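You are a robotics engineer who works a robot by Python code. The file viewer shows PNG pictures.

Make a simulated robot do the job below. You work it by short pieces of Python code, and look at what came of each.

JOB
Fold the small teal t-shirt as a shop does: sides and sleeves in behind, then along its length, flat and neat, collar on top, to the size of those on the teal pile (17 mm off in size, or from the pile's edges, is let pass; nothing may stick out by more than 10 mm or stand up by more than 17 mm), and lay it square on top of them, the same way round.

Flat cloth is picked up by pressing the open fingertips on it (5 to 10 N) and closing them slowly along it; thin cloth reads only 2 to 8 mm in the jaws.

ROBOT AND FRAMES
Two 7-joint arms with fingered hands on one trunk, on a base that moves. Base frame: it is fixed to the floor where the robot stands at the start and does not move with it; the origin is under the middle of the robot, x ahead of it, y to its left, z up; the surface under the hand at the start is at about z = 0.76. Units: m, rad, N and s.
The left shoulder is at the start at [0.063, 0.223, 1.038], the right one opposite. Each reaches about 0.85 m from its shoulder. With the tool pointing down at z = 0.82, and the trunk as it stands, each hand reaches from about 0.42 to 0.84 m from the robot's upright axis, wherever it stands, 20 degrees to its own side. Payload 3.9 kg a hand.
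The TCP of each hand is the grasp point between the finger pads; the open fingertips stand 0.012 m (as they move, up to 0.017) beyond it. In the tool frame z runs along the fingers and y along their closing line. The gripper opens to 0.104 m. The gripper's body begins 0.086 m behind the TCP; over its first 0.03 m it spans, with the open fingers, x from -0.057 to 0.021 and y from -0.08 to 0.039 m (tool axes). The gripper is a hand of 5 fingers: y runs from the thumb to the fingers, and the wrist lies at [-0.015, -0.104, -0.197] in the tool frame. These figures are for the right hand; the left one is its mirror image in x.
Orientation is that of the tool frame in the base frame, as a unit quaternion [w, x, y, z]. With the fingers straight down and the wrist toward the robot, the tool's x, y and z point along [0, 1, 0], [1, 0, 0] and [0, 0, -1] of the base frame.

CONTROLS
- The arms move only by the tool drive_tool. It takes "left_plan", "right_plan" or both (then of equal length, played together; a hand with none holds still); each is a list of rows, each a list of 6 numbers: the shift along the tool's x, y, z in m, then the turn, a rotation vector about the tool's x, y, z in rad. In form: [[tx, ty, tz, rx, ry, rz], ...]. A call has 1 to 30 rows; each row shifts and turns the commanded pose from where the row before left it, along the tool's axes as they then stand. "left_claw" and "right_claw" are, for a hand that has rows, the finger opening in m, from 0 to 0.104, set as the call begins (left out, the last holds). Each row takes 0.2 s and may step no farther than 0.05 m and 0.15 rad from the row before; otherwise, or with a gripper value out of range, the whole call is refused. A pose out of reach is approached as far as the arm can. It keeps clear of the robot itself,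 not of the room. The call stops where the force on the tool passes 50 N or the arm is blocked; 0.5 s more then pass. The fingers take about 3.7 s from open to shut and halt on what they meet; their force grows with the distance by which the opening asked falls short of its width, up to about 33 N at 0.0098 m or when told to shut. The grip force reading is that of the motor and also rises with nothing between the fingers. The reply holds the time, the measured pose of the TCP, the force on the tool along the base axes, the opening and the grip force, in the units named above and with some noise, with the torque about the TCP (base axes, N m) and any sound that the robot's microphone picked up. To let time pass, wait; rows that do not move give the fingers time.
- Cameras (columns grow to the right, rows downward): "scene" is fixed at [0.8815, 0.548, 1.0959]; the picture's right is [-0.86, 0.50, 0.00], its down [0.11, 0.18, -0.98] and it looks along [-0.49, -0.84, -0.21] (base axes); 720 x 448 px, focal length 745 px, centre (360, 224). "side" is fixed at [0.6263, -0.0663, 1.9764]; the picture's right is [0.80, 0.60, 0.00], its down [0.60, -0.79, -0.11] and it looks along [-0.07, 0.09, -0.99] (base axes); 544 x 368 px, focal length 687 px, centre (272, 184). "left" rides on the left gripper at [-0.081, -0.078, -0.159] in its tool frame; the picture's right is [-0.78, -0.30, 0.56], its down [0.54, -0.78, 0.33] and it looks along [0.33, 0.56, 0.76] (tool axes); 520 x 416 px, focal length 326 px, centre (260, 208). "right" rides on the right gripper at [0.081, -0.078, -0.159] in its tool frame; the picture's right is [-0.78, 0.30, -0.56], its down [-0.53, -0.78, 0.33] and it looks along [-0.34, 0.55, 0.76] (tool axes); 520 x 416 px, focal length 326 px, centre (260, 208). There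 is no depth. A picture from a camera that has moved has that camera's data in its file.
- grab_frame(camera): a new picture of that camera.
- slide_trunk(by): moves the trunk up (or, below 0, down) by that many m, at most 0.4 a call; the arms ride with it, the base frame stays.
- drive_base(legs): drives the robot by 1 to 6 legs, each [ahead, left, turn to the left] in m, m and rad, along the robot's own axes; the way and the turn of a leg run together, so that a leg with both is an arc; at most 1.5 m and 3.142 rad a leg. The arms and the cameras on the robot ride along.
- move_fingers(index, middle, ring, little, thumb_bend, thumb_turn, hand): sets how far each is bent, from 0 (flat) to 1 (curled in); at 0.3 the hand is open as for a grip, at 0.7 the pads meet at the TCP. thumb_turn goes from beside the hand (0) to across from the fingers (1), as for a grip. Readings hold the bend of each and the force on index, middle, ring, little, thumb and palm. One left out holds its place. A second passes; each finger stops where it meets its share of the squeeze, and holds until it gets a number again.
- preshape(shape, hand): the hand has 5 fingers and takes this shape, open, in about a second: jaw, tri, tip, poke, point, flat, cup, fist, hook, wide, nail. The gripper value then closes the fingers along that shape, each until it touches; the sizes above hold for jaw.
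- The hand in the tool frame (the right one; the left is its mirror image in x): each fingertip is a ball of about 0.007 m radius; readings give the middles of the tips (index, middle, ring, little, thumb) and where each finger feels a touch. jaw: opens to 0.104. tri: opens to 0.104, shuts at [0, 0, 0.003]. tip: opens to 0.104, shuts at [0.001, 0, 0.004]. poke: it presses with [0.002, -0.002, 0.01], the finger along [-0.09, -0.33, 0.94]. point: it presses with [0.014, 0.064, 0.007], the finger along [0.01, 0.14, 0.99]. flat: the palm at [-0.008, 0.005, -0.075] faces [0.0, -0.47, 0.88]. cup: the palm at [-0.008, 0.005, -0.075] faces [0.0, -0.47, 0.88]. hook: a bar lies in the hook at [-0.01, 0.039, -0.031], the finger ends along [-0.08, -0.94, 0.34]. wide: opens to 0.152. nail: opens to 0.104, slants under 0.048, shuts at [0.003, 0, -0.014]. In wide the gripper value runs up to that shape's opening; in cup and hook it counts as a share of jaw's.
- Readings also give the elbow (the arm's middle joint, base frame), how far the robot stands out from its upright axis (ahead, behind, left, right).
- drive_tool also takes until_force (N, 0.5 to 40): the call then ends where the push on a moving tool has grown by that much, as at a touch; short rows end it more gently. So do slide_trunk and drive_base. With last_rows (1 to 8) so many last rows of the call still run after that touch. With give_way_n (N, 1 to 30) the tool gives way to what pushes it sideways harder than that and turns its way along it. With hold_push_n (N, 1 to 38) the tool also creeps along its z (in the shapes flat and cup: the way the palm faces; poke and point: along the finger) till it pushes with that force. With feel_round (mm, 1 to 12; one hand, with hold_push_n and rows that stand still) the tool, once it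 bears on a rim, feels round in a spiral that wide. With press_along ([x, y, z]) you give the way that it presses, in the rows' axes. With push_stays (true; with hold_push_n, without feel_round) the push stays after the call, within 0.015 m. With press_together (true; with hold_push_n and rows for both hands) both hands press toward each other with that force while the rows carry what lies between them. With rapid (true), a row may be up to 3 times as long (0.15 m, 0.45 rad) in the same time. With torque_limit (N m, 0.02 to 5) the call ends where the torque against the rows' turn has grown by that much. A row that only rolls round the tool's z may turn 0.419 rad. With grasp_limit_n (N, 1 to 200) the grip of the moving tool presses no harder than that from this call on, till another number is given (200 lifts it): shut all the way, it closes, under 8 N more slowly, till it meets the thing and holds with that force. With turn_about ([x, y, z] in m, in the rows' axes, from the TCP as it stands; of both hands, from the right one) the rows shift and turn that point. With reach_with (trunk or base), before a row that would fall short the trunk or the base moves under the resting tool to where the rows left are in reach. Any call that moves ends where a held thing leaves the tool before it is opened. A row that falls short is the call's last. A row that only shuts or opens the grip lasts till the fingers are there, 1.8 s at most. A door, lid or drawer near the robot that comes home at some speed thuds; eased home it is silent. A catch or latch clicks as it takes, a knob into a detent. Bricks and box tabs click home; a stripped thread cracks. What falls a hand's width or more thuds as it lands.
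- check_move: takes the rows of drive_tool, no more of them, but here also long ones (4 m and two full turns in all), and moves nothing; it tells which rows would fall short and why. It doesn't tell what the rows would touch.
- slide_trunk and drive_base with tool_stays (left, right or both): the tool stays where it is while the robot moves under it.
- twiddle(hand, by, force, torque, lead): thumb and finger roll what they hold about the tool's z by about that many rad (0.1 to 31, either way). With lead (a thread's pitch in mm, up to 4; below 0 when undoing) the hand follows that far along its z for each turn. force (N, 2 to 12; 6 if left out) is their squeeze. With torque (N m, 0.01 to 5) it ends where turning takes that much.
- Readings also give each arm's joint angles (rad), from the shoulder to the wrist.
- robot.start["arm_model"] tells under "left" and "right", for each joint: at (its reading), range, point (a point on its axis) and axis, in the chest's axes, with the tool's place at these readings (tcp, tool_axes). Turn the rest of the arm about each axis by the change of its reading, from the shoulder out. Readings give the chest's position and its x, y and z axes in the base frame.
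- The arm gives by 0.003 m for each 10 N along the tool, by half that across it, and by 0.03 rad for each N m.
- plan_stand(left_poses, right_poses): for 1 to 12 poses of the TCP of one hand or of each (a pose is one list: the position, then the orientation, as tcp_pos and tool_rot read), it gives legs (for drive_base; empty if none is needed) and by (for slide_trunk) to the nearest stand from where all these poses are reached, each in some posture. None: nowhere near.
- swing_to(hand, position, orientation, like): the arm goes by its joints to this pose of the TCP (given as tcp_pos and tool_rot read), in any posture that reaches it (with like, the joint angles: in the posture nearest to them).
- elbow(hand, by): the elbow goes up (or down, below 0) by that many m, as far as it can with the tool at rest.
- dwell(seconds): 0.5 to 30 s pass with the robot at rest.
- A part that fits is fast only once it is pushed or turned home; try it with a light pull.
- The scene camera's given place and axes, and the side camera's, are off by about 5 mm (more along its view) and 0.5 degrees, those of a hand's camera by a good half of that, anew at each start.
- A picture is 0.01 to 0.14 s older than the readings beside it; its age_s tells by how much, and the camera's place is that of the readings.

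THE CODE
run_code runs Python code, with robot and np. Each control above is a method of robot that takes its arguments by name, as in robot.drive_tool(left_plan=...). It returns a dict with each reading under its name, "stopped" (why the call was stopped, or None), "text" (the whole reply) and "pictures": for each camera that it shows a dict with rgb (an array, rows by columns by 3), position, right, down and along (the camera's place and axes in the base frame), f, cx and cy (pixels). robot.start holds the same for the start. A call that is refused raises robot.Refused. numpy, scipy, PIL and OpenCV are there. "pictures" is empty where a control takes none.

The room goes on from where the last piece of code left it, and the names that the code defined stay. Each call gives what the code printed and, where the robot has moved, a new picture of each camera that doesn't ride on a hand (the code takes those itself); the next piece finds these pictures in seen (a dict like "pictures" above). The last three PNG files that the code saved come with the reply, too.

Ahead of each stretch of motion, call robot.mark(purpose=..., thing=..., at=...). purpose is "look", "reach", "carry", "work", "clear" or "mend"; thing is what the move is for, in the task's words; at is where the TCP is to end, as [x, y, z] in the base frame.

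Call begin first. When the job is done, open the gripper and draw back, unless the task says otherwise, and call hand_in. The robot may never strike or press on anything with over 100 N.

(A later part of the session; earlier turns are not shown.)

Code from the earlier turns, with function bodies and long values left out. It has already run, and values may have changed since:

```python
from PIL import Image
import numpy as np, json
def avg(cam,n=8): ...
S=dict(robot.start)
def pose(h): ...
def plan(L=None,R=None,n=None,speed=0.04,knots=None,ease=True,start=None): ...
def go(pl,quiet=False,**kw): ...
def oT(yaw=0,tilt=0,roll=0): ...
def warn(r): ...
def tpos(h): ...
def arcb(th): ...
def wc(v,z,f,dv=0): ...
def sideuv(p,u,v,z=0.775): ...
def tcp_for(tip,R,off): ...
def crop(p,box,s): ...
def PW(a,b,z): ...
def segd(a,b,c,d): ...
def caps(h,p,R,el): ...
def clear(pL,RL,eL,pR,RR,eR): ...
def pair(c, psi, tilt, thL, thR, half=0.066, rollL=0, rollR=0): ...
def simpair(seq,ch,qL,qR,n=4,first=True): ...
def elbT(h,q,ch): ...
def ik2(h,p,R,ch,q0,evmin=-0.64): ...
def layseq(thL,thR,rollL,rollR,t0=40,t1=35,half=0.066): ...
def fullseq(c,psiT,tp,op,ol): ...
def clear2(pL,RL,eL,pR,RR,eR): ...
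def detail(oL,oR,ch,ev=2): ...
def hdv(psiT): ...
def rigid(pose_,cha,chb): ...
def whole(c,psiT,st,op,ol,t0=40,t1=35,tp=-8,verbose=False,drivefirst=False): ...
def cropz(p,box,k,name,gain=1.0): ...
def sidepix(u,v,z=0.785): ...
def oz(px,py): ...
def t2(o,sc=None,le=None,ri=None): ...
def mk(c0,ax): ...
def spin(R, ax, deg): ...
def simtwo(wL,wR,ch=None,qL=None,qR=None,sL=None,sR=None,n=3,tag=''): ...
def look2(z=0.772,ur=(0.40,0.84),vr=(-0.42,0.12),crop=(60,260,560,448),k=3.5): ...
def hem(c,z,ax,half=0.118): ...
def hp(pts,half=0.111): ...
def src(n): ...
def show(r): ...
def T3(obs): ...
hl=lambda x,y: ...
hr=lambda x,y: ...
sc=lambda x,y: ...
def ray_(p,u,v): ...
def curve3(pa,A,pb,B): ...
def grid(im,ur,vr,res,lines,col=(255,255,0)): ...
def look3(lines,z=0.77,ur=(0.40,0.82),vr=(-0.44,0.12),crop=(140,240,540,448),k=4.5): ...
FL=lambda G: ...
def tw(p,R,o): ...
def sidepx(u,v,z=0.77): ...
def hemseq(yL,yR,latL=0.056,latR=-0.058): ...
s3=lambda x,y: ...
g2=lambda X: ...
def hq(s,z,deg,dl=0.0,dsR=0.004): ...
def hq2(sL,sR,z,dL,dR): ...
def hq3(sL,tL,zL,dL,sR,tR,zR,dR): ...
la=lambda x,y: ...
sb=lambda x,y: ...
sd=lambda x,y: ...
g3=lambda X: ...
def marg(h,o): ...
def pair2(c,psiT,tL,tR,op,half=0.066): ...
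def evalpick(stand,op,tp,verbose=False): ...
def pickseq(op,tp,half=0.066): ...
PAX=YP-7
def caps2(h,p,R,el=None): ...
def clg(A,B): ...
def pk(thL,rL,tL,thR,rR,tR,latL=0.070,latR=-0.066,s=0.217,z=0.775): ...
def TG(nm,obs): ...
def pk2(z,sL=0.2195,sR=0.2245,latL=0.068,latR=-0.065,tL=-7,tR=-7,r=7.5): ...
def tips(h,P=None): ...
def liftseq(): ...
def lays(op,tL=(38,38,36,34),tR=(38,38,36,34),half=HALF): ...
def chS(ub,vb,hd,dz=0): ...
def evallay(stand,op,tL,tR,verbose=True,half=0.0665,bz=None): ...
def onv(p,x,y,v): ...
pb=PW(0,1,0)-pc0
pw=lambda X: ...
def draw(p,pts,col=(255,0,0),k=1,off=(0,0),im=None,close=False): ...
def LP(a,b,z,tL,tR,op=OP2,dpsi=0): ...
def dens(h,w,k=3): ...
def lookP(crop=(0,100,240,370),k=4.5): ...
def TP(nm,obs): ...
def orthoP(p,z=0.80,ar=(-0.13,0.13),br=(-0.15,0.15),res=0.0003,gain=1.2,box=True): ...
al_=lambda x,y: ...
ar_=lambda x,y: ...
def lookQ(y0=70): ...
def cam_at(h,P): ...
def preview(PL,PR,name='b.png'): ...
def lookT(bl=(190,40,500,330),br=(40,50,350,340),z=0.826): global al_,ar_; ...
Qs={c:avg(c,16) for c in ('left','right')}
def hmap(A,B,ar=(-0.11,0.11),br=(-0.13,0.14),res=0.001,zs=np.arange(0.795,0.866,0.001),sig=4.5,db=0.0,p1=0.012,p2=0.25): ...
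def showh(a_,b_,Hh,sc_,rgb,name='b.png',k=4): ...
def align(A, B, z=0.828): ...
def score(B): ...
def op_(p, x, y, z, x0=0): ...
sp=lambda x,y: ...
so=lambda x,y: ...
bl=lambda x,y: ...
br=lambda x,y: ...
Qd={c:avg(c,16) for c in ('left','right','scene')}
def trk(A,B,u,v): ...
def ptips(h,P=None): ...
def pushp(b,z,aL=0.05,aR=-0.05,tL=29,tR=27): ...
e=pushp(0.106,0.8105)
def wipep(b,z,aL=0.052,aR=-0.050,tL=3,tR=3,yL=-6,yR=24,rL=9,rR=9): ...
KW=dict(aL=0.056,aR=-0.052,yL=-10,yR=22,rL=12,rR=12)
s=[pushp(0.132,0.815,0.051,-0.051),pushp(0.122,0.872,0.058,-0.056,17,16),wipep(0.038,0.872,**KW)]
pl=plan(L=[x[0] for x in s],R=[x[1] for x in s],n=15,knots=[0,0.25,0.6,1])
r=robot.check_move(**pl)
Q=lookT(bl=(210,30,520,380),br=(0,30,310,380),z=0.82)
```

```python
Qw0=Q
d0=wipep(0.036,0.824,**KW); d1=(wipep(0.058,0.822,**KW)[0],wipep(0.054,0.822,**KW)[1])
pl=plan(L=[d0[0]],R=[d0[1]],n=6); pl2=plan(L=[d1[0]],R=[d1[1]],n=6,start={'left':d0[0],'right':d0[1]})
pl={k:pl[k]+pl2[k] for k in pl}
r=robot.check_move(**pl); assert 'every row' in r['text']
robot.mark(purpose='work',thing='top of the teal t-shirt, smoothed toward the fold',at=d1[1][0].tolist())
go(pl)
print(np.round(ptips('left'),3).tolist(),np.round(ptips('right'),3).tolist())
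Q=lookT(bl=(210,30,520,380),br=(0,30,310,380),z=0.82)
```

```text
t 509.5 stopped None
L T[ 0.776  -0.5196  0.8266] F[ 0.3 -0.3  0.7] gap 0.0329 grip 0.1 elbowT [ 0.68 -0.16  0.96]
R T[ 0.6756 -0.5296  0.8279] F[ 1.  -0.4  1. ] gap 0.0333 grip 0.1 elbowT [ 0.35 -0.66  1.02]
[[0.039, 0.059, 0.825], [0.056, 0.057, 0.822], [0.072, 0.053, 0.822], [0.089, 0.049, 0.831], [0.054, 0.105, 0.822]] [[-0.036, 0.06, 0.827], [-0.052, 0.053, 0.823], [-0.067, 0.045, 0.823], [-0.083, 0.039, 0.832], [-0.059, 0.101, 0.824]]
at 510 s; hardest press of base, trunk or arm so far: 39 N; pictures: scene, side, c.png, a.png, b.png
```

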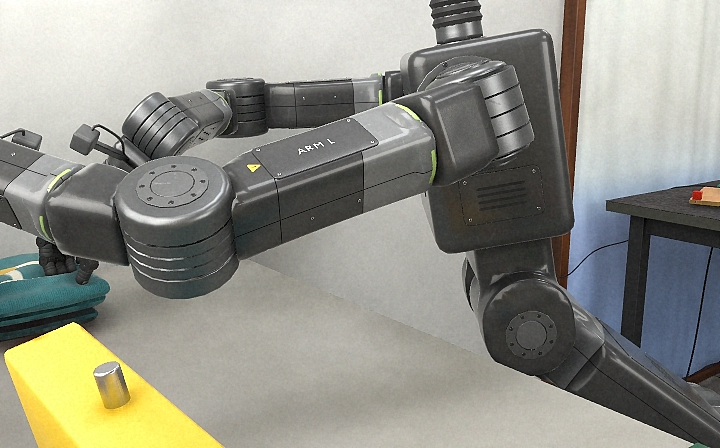

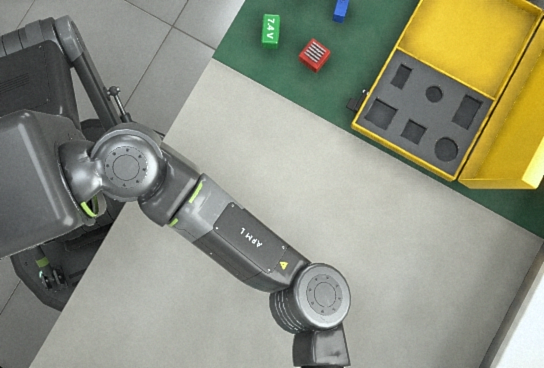

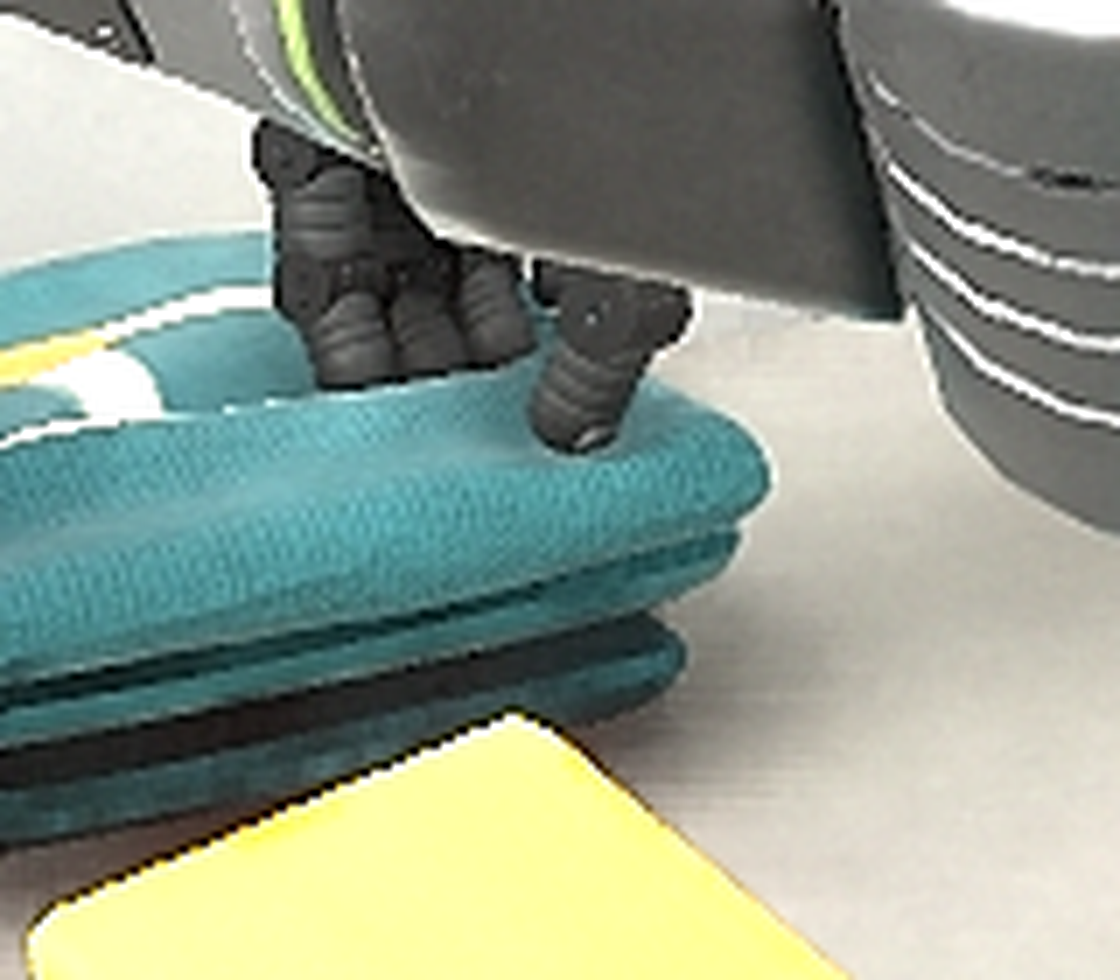

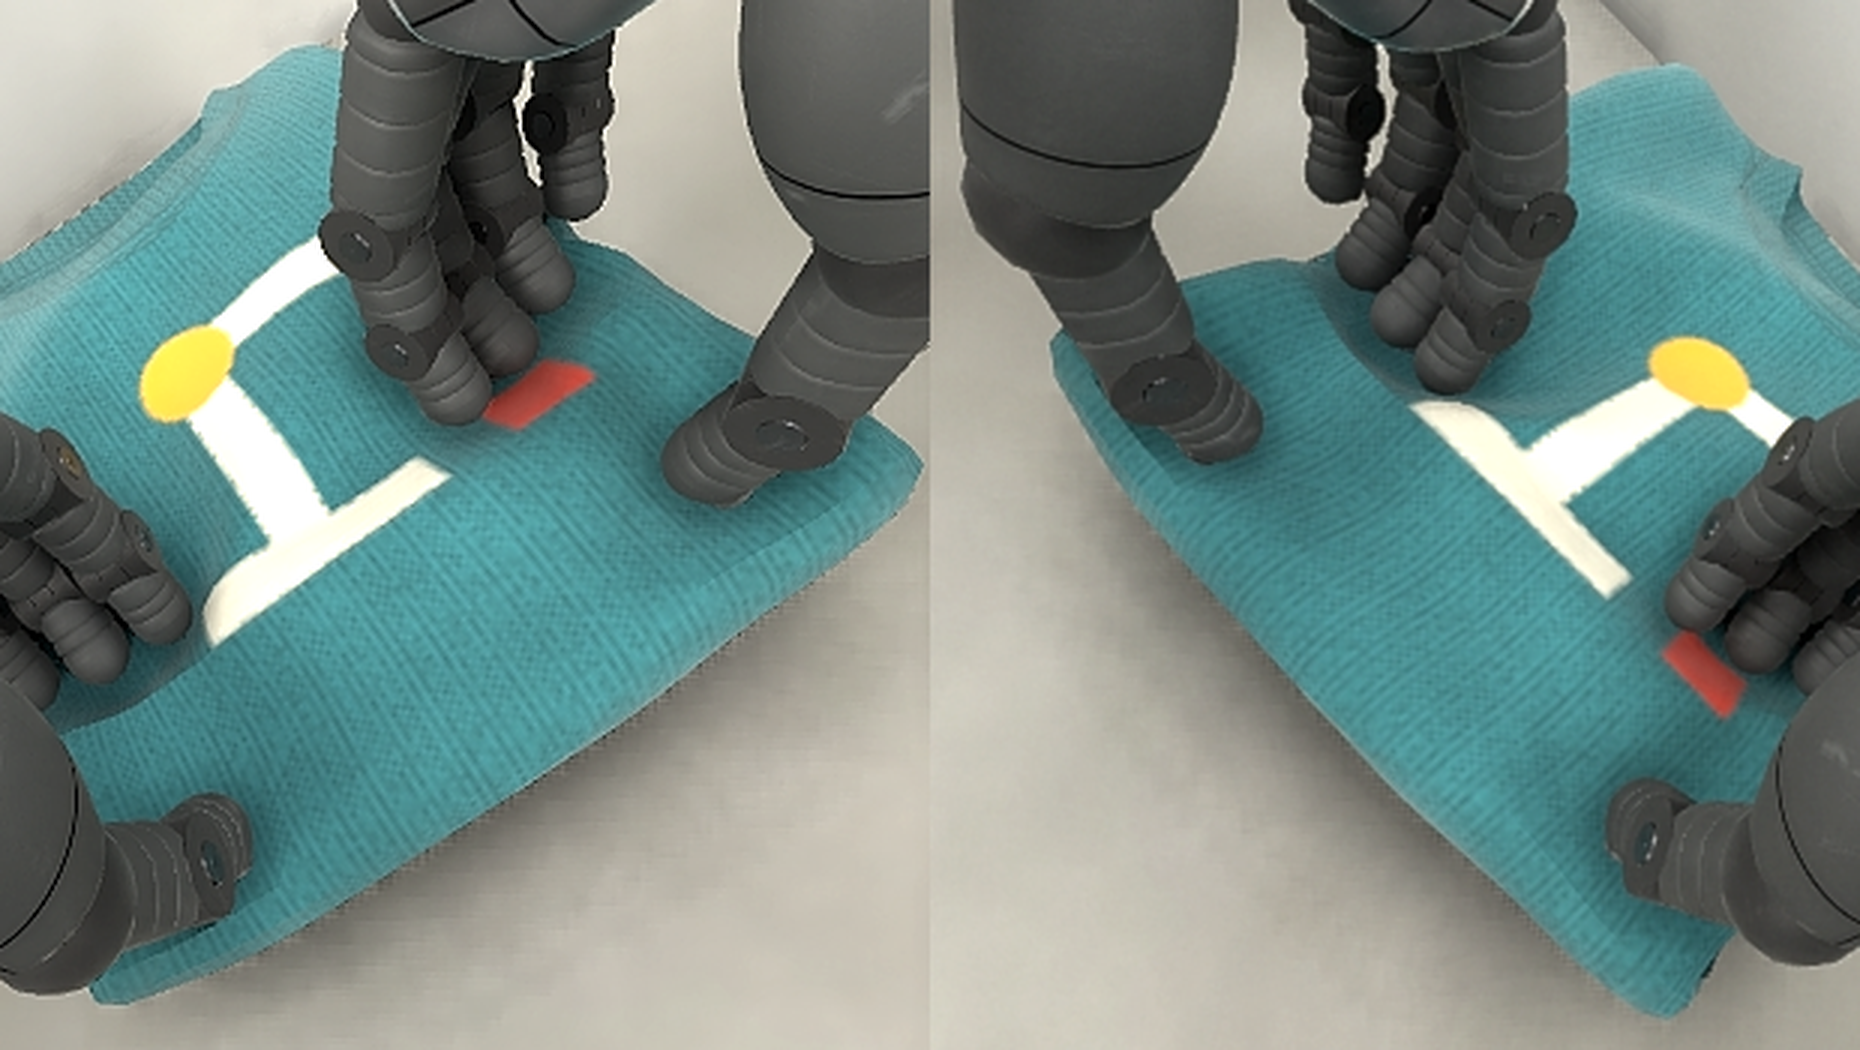

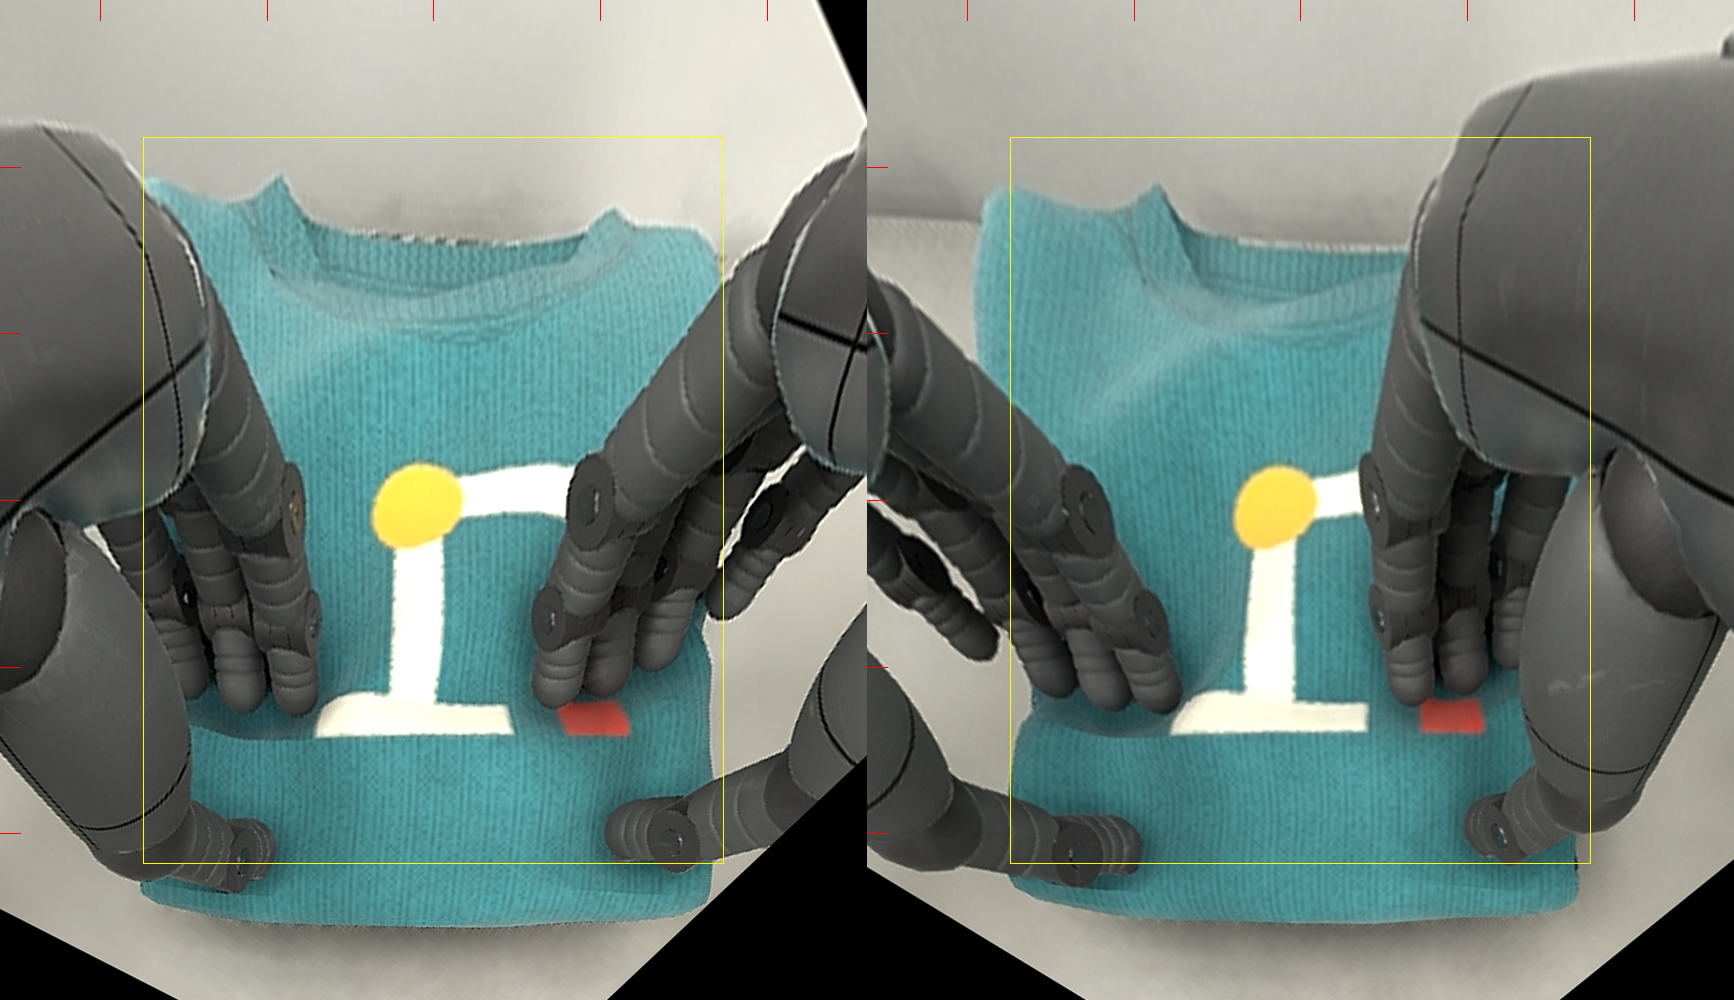

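```python
Qw1=Q
def slide_rows(d,n,pre=0,post=0):
    out={}
    for h in ('left','right'):
        R=pose(h)[1]; st=list(map(float,R.inv().apply(d/n)))+[0,0,0]; out[h+'_plan']=[[0]*6]*pre+[st]*n+[[0]*6]*post
    return out
robot.mark(purpose='work',thing='folded teal t-shirt, pressed and slid square on the pile',at=(pose('right')[0]-0.009*pb).tolist())
r=go(slide_rows(-0.009*pb,5,pre=8,post=2),hold_push_n=5)
print(np.round(ptips('left'),4).tolist(),np.round(ptips('right'),4).tolist())
Q=lookT(bl=(210,30,520,380),br=(0,30,310,380),z=0.82)
```

```text
t 513.1 stopped None
L T[ 0.7756 -0.5273  0.8228] F[0.3 3.5 5. ] gap 0.0325 grip 0.1 elbowT [ 0.68 -0.17  0.96]
R T[ 0.6776 -0.5385  0.8228] F[1.2 0.1 3.4] gap 0.0308 grip 3.0 elbowT [ 0.35 -0.66  1.02]
[[0.0386, 0.0517, 0.8214], [0.0543, 0.0491, 0.818], [0.0716, 0.0441, 0.8187], [0.0884, 0.0413, 0.8273], [0.0526, 0.0977, 0.8185]] [[-0.0359, 0.0538, 0.8216], [-0.0512, 0.0468, 0.8184], [-0.0671, 0.0425, 0.8187], [-0.0843, 0.0352, 0.8273], [-0.0544, 0.0853, 0.821]]
at 514 s; hardest press of base, trunk or arm so far: 39 N; pictures: scene, side, c.png, a.png, b.png
```

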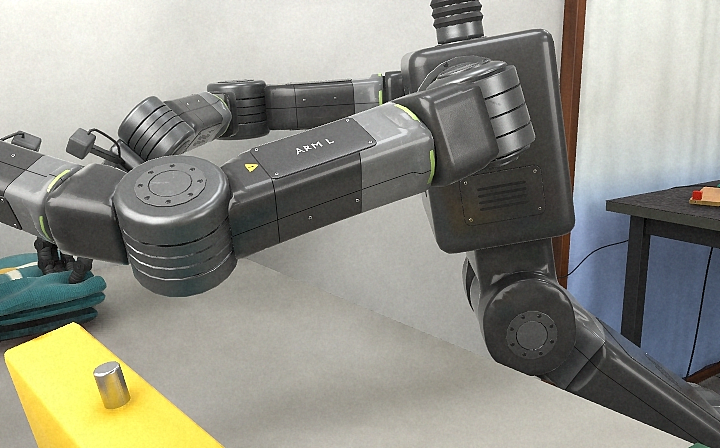

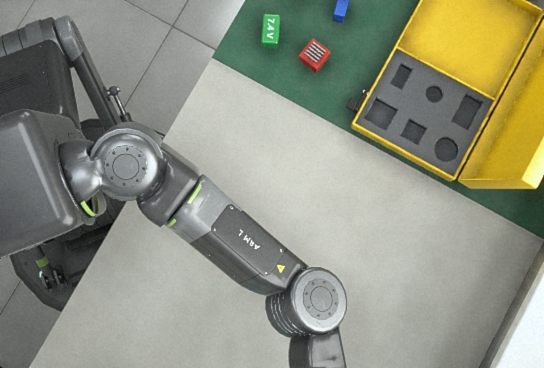

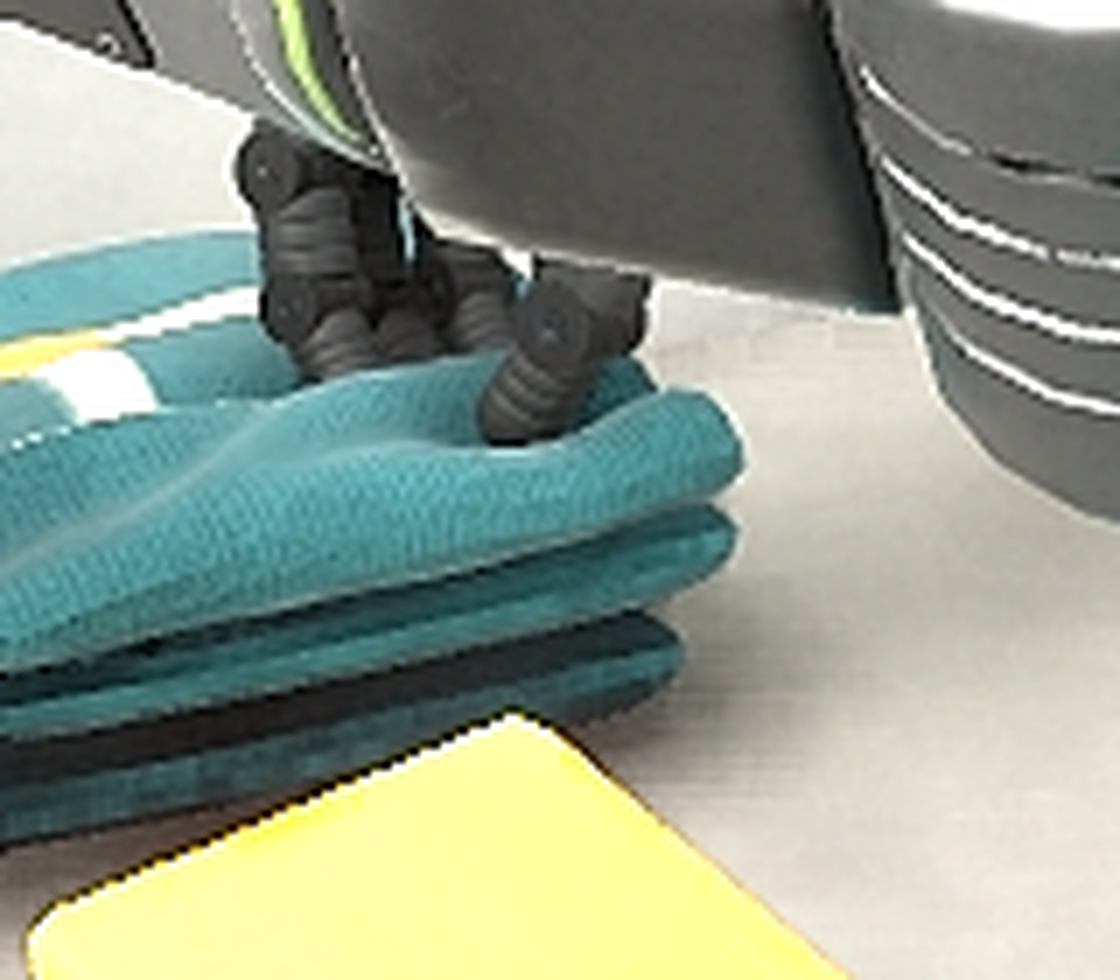

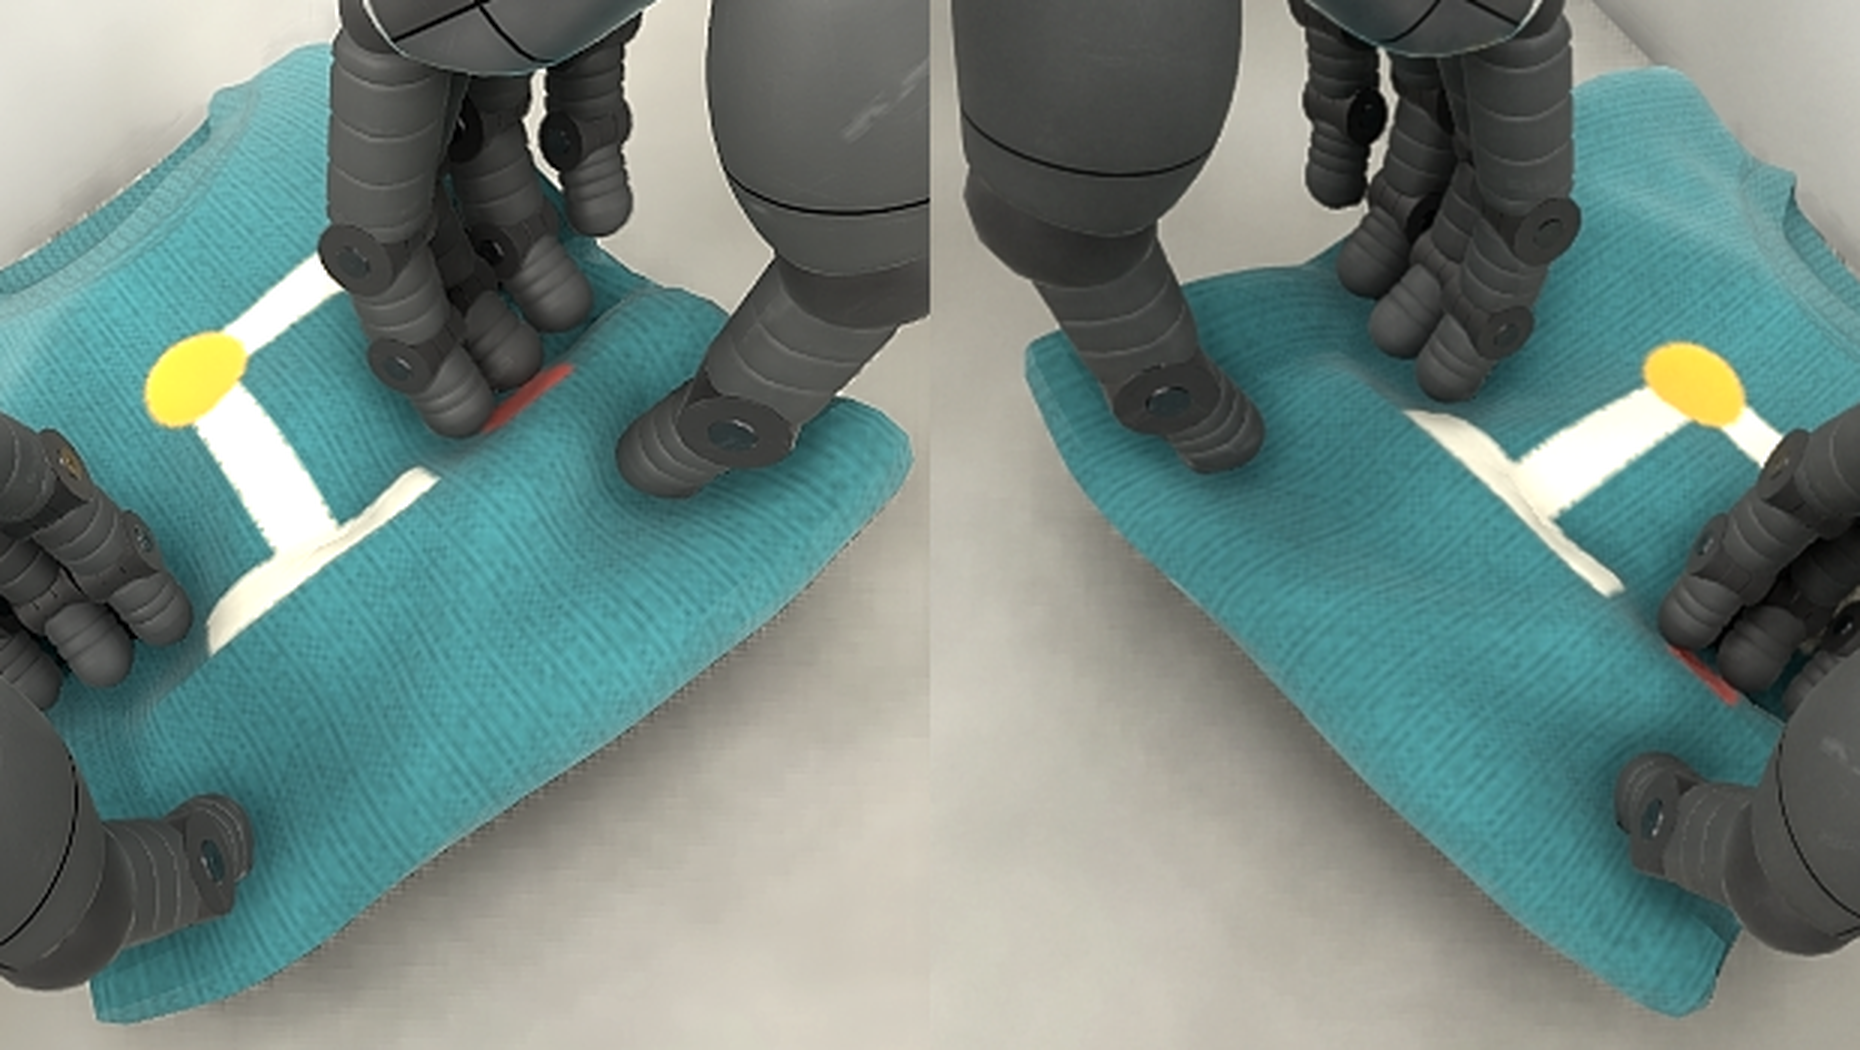

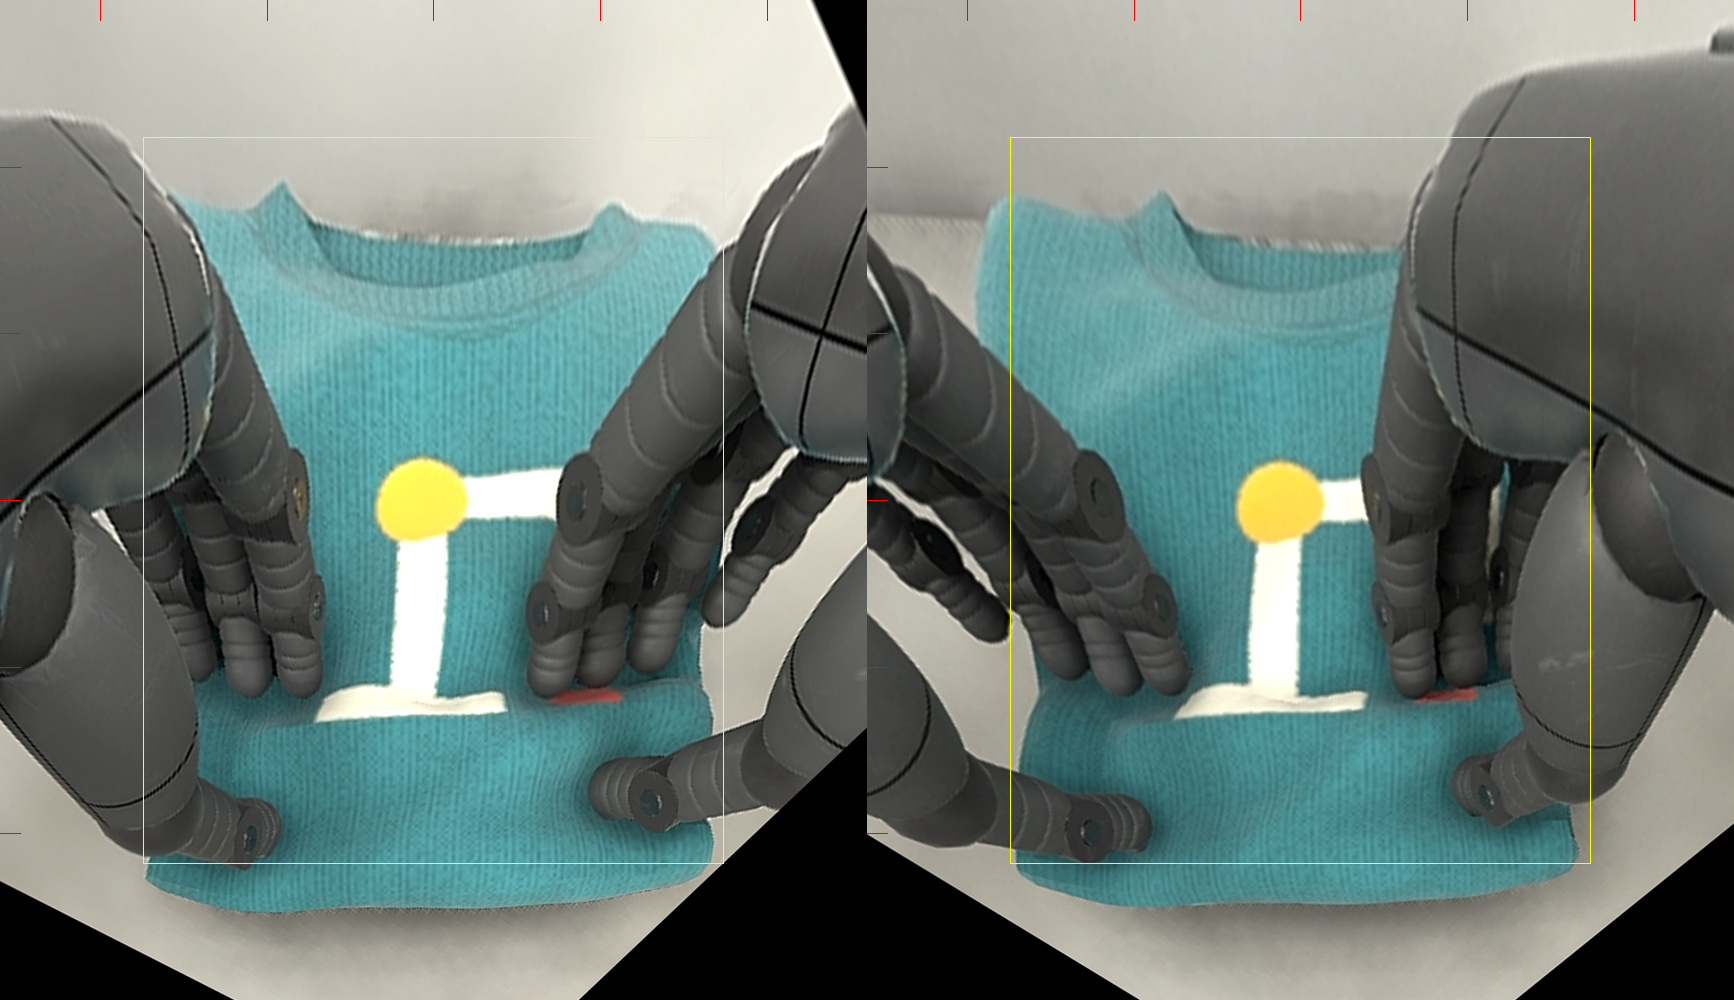

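```python
u1=wipep(0.048,0.85,**KW)
u2=((PW(0.112,0.075,0.905),oT(PAX-17,3,-10)),(PW(-0.10,0.10,0.90),oT(PAX+24,6,7)))
simtwo([u1[0],u2[0]],[u1[1],u2[1]],n=3)
pl=plan(L=[u1[0],u2[0]],R=[u1[1],u2[1]],n=10,knots=[0,0.38,1])
r=robot.check_move(**pl); print(r['text'].split('left fingertips')[0][:600]); assert 'every row' in r['text']
robot.mark(purpose='clear',thing='folded teal t-shirt on the pile',at=u2[1][0].tolist())
go(pl)
Q=lookT(bl=(200,40,520,350),br=(20,40,340,350),z=0.82)
```

```text
cl 0.003 cam cam at 0 
     l err 0.000 minmargin j4 0.31 q4min 0.35 elb zmin 0.961 (u 0.68) v[-0.25,-0.17] [ 1.7  0.3 -1.   0.3  1.7 -1.6 -1. ] 
     r err 0.000 minmargin j6 0.16 q4min 1.49 elb zmin 1.024 (u 0.35) v[-0.66,-0.66] [ 1.8  0.  -1.5  1.7  0.9 -1.9  2. ]
every row is in reach

t 517.7 stopped None
L T[ 0.8372 -0.5224  0.9034] F[ 0.2  0.7 -0.2] gap 0.0304 grip 0.0 elbowT [ 0.67 -0.24  1.04]
R T[ 0.6253 -0.5127  0.899 ] F[0.5 0.2 1. ] gap 0.0322 grip 0.1 elbowT [ 0.35 -0.66  1.08]
at 518 s; hardest press of base, trunk or arm so far: 39 N; pictures: scene, side, c.png, a.png, b.png
```

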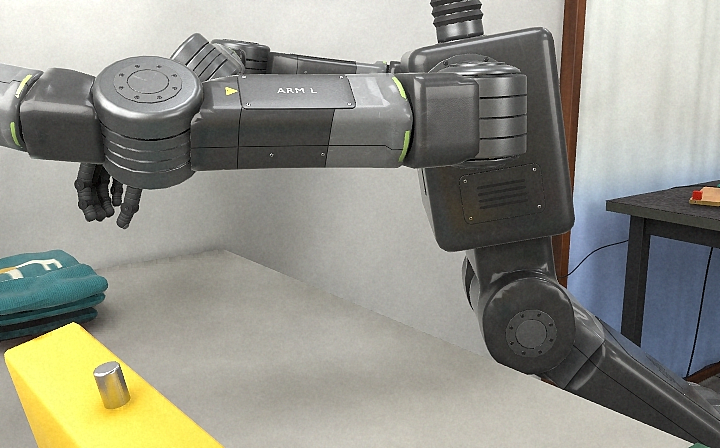

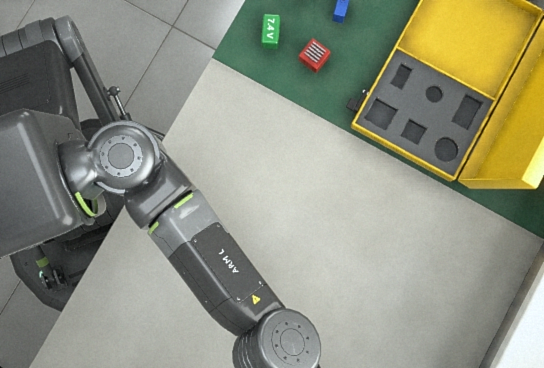

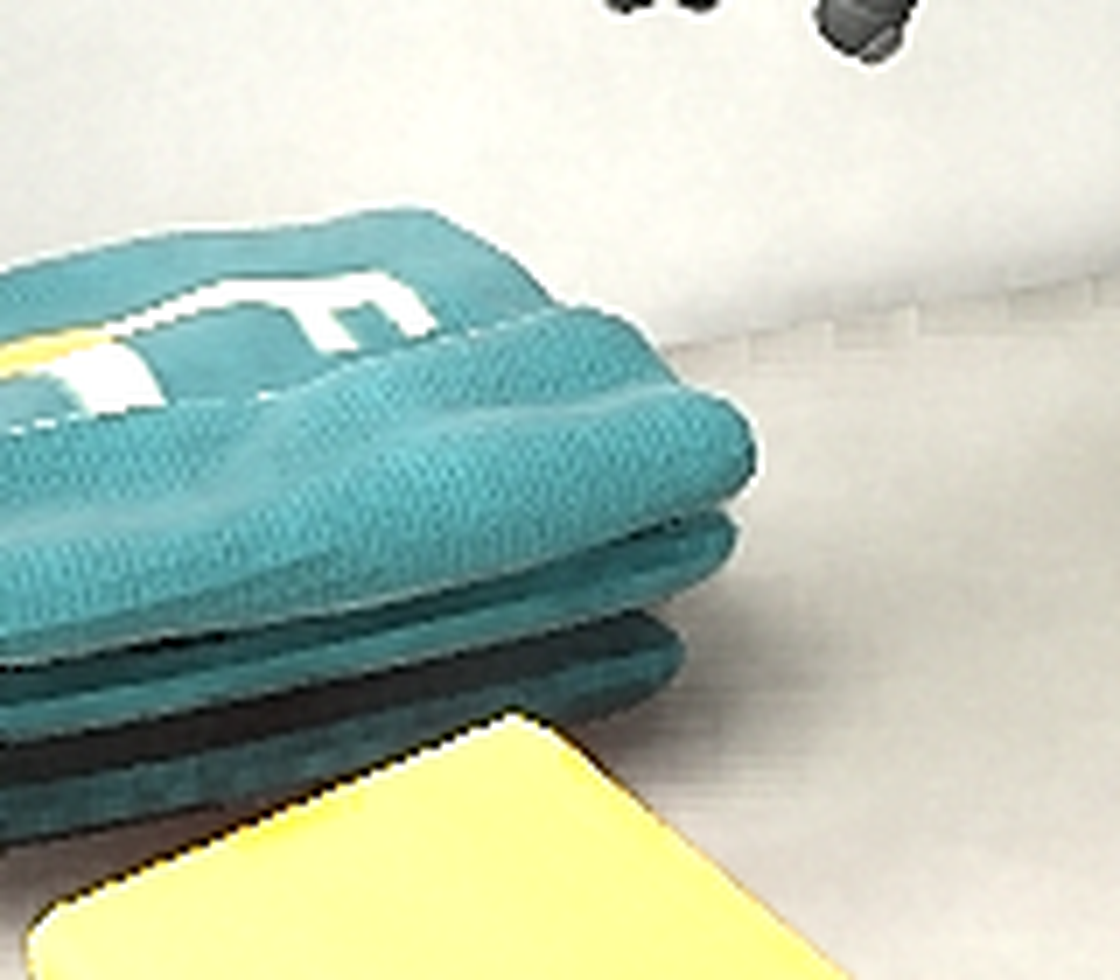

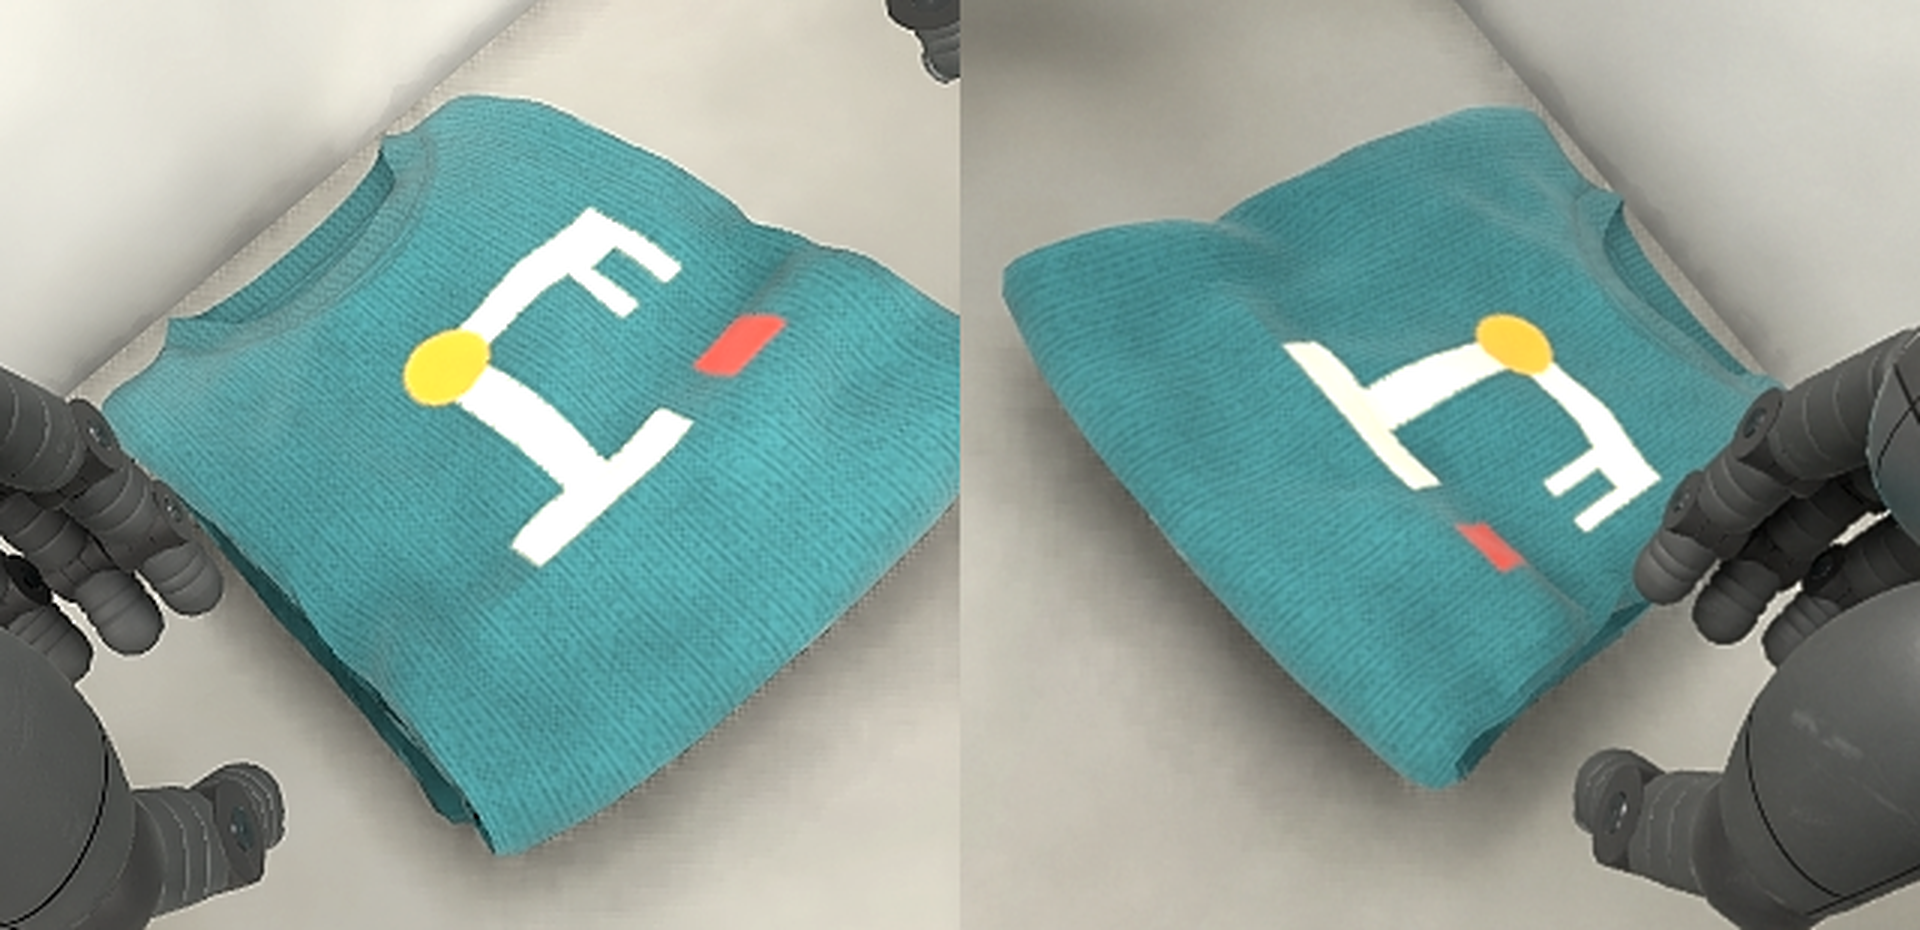

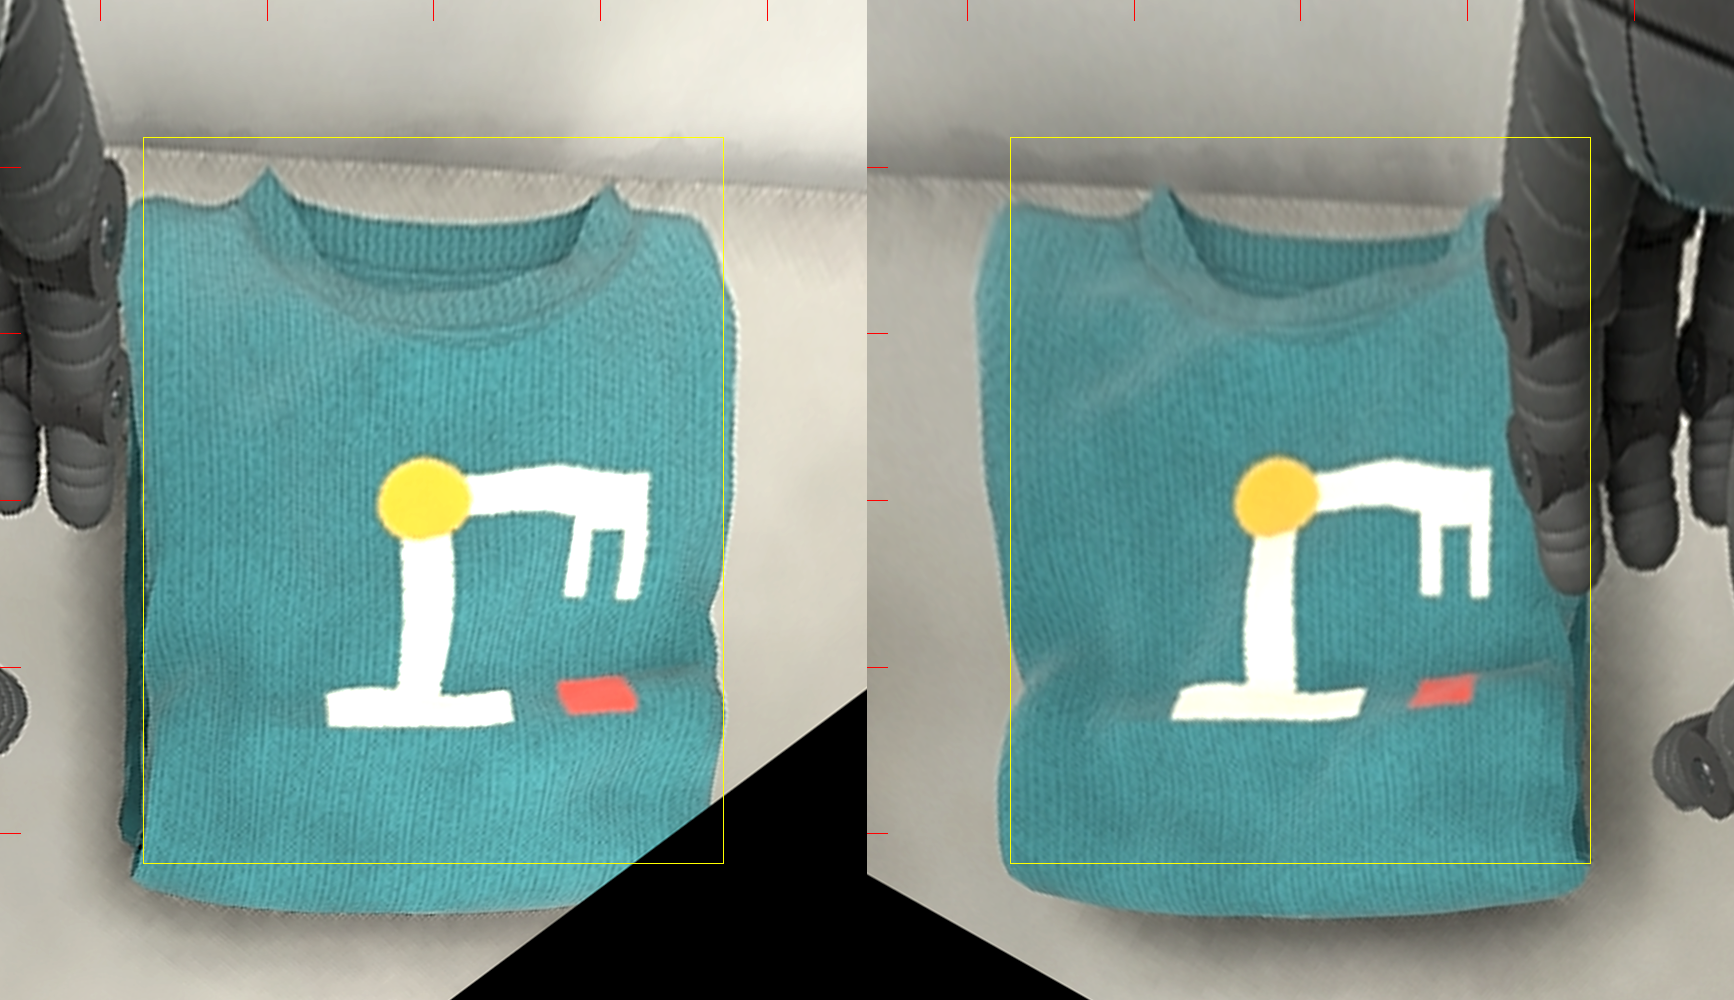

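```python
def fullmap(name='b.png'):
    global Qs
    Qs={c:avg(c,12) for c in ('left','right','scene')}
    corr=align(Qs['left'],Qs['right']); best=max([(float(score(corr((t,0)))[0]),t) for t in (-0.006,-0.005,-0.004,-0.003,-0.002,-0.001,0.0,0.001)]); print(best)
    HM=hmap(Qs['left'],corr((best[1],0)),zs=np.arange(0.803,0.856,0.001),sig=5,p1=0.02,p2=0.8); showh(*HM,name=name); return HM
HM=fullmap()
TP('far tip',[al_(168,318),ar_(1621,198)]); TP('circle',[al_(447,367),ar_(1515,344)]); TP('red top',[al_(786,322),ar_(1503,572)]); TP('red low',[al_(755,314),ar_(1526,556)]); TP('arm corner',[al_(589,206),ar_(1661,478)])
a=np.clip(Qs['scene']['rgb']*1.4,0,255).astype(np.uint8)[235:345,0:120]; b=np.clip(Qd['scene']['rgb']*1.4,0,255).astype(np.uint8)[235:345,0:120]
Image.fromarray(np.hstack([a,b])).resize((1920,880),Image.LANCZOS).save('a.png')
```

```text
(0.4962025582790375, -0.001)
far tip pile [ 0.0481 -0.1135  0.8059] [[0.6, 1.0], [0.9, -0.6]]
circle pile [0.0049 0.0049 0.8262] [[-0.0, -0.0], [-0.0, -0.0]]
red top pile [-0.0529  0.0686  0.8332] [[-0.1, -0.1], [-0.1, 0.1]]
red low pile [-0.0527  0.0594  0.8311] [[-0.7, -1.1], [-1.1, 0.6]]
arm corner pile [-5.850e-02 -7.000e-04  8.302e-01] [[0.2, 0.4], [0.3, -0.2]]
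at 518 s; hardest press of base, trunk or arm so far: 39 N; pictures: b.png, a.png
```

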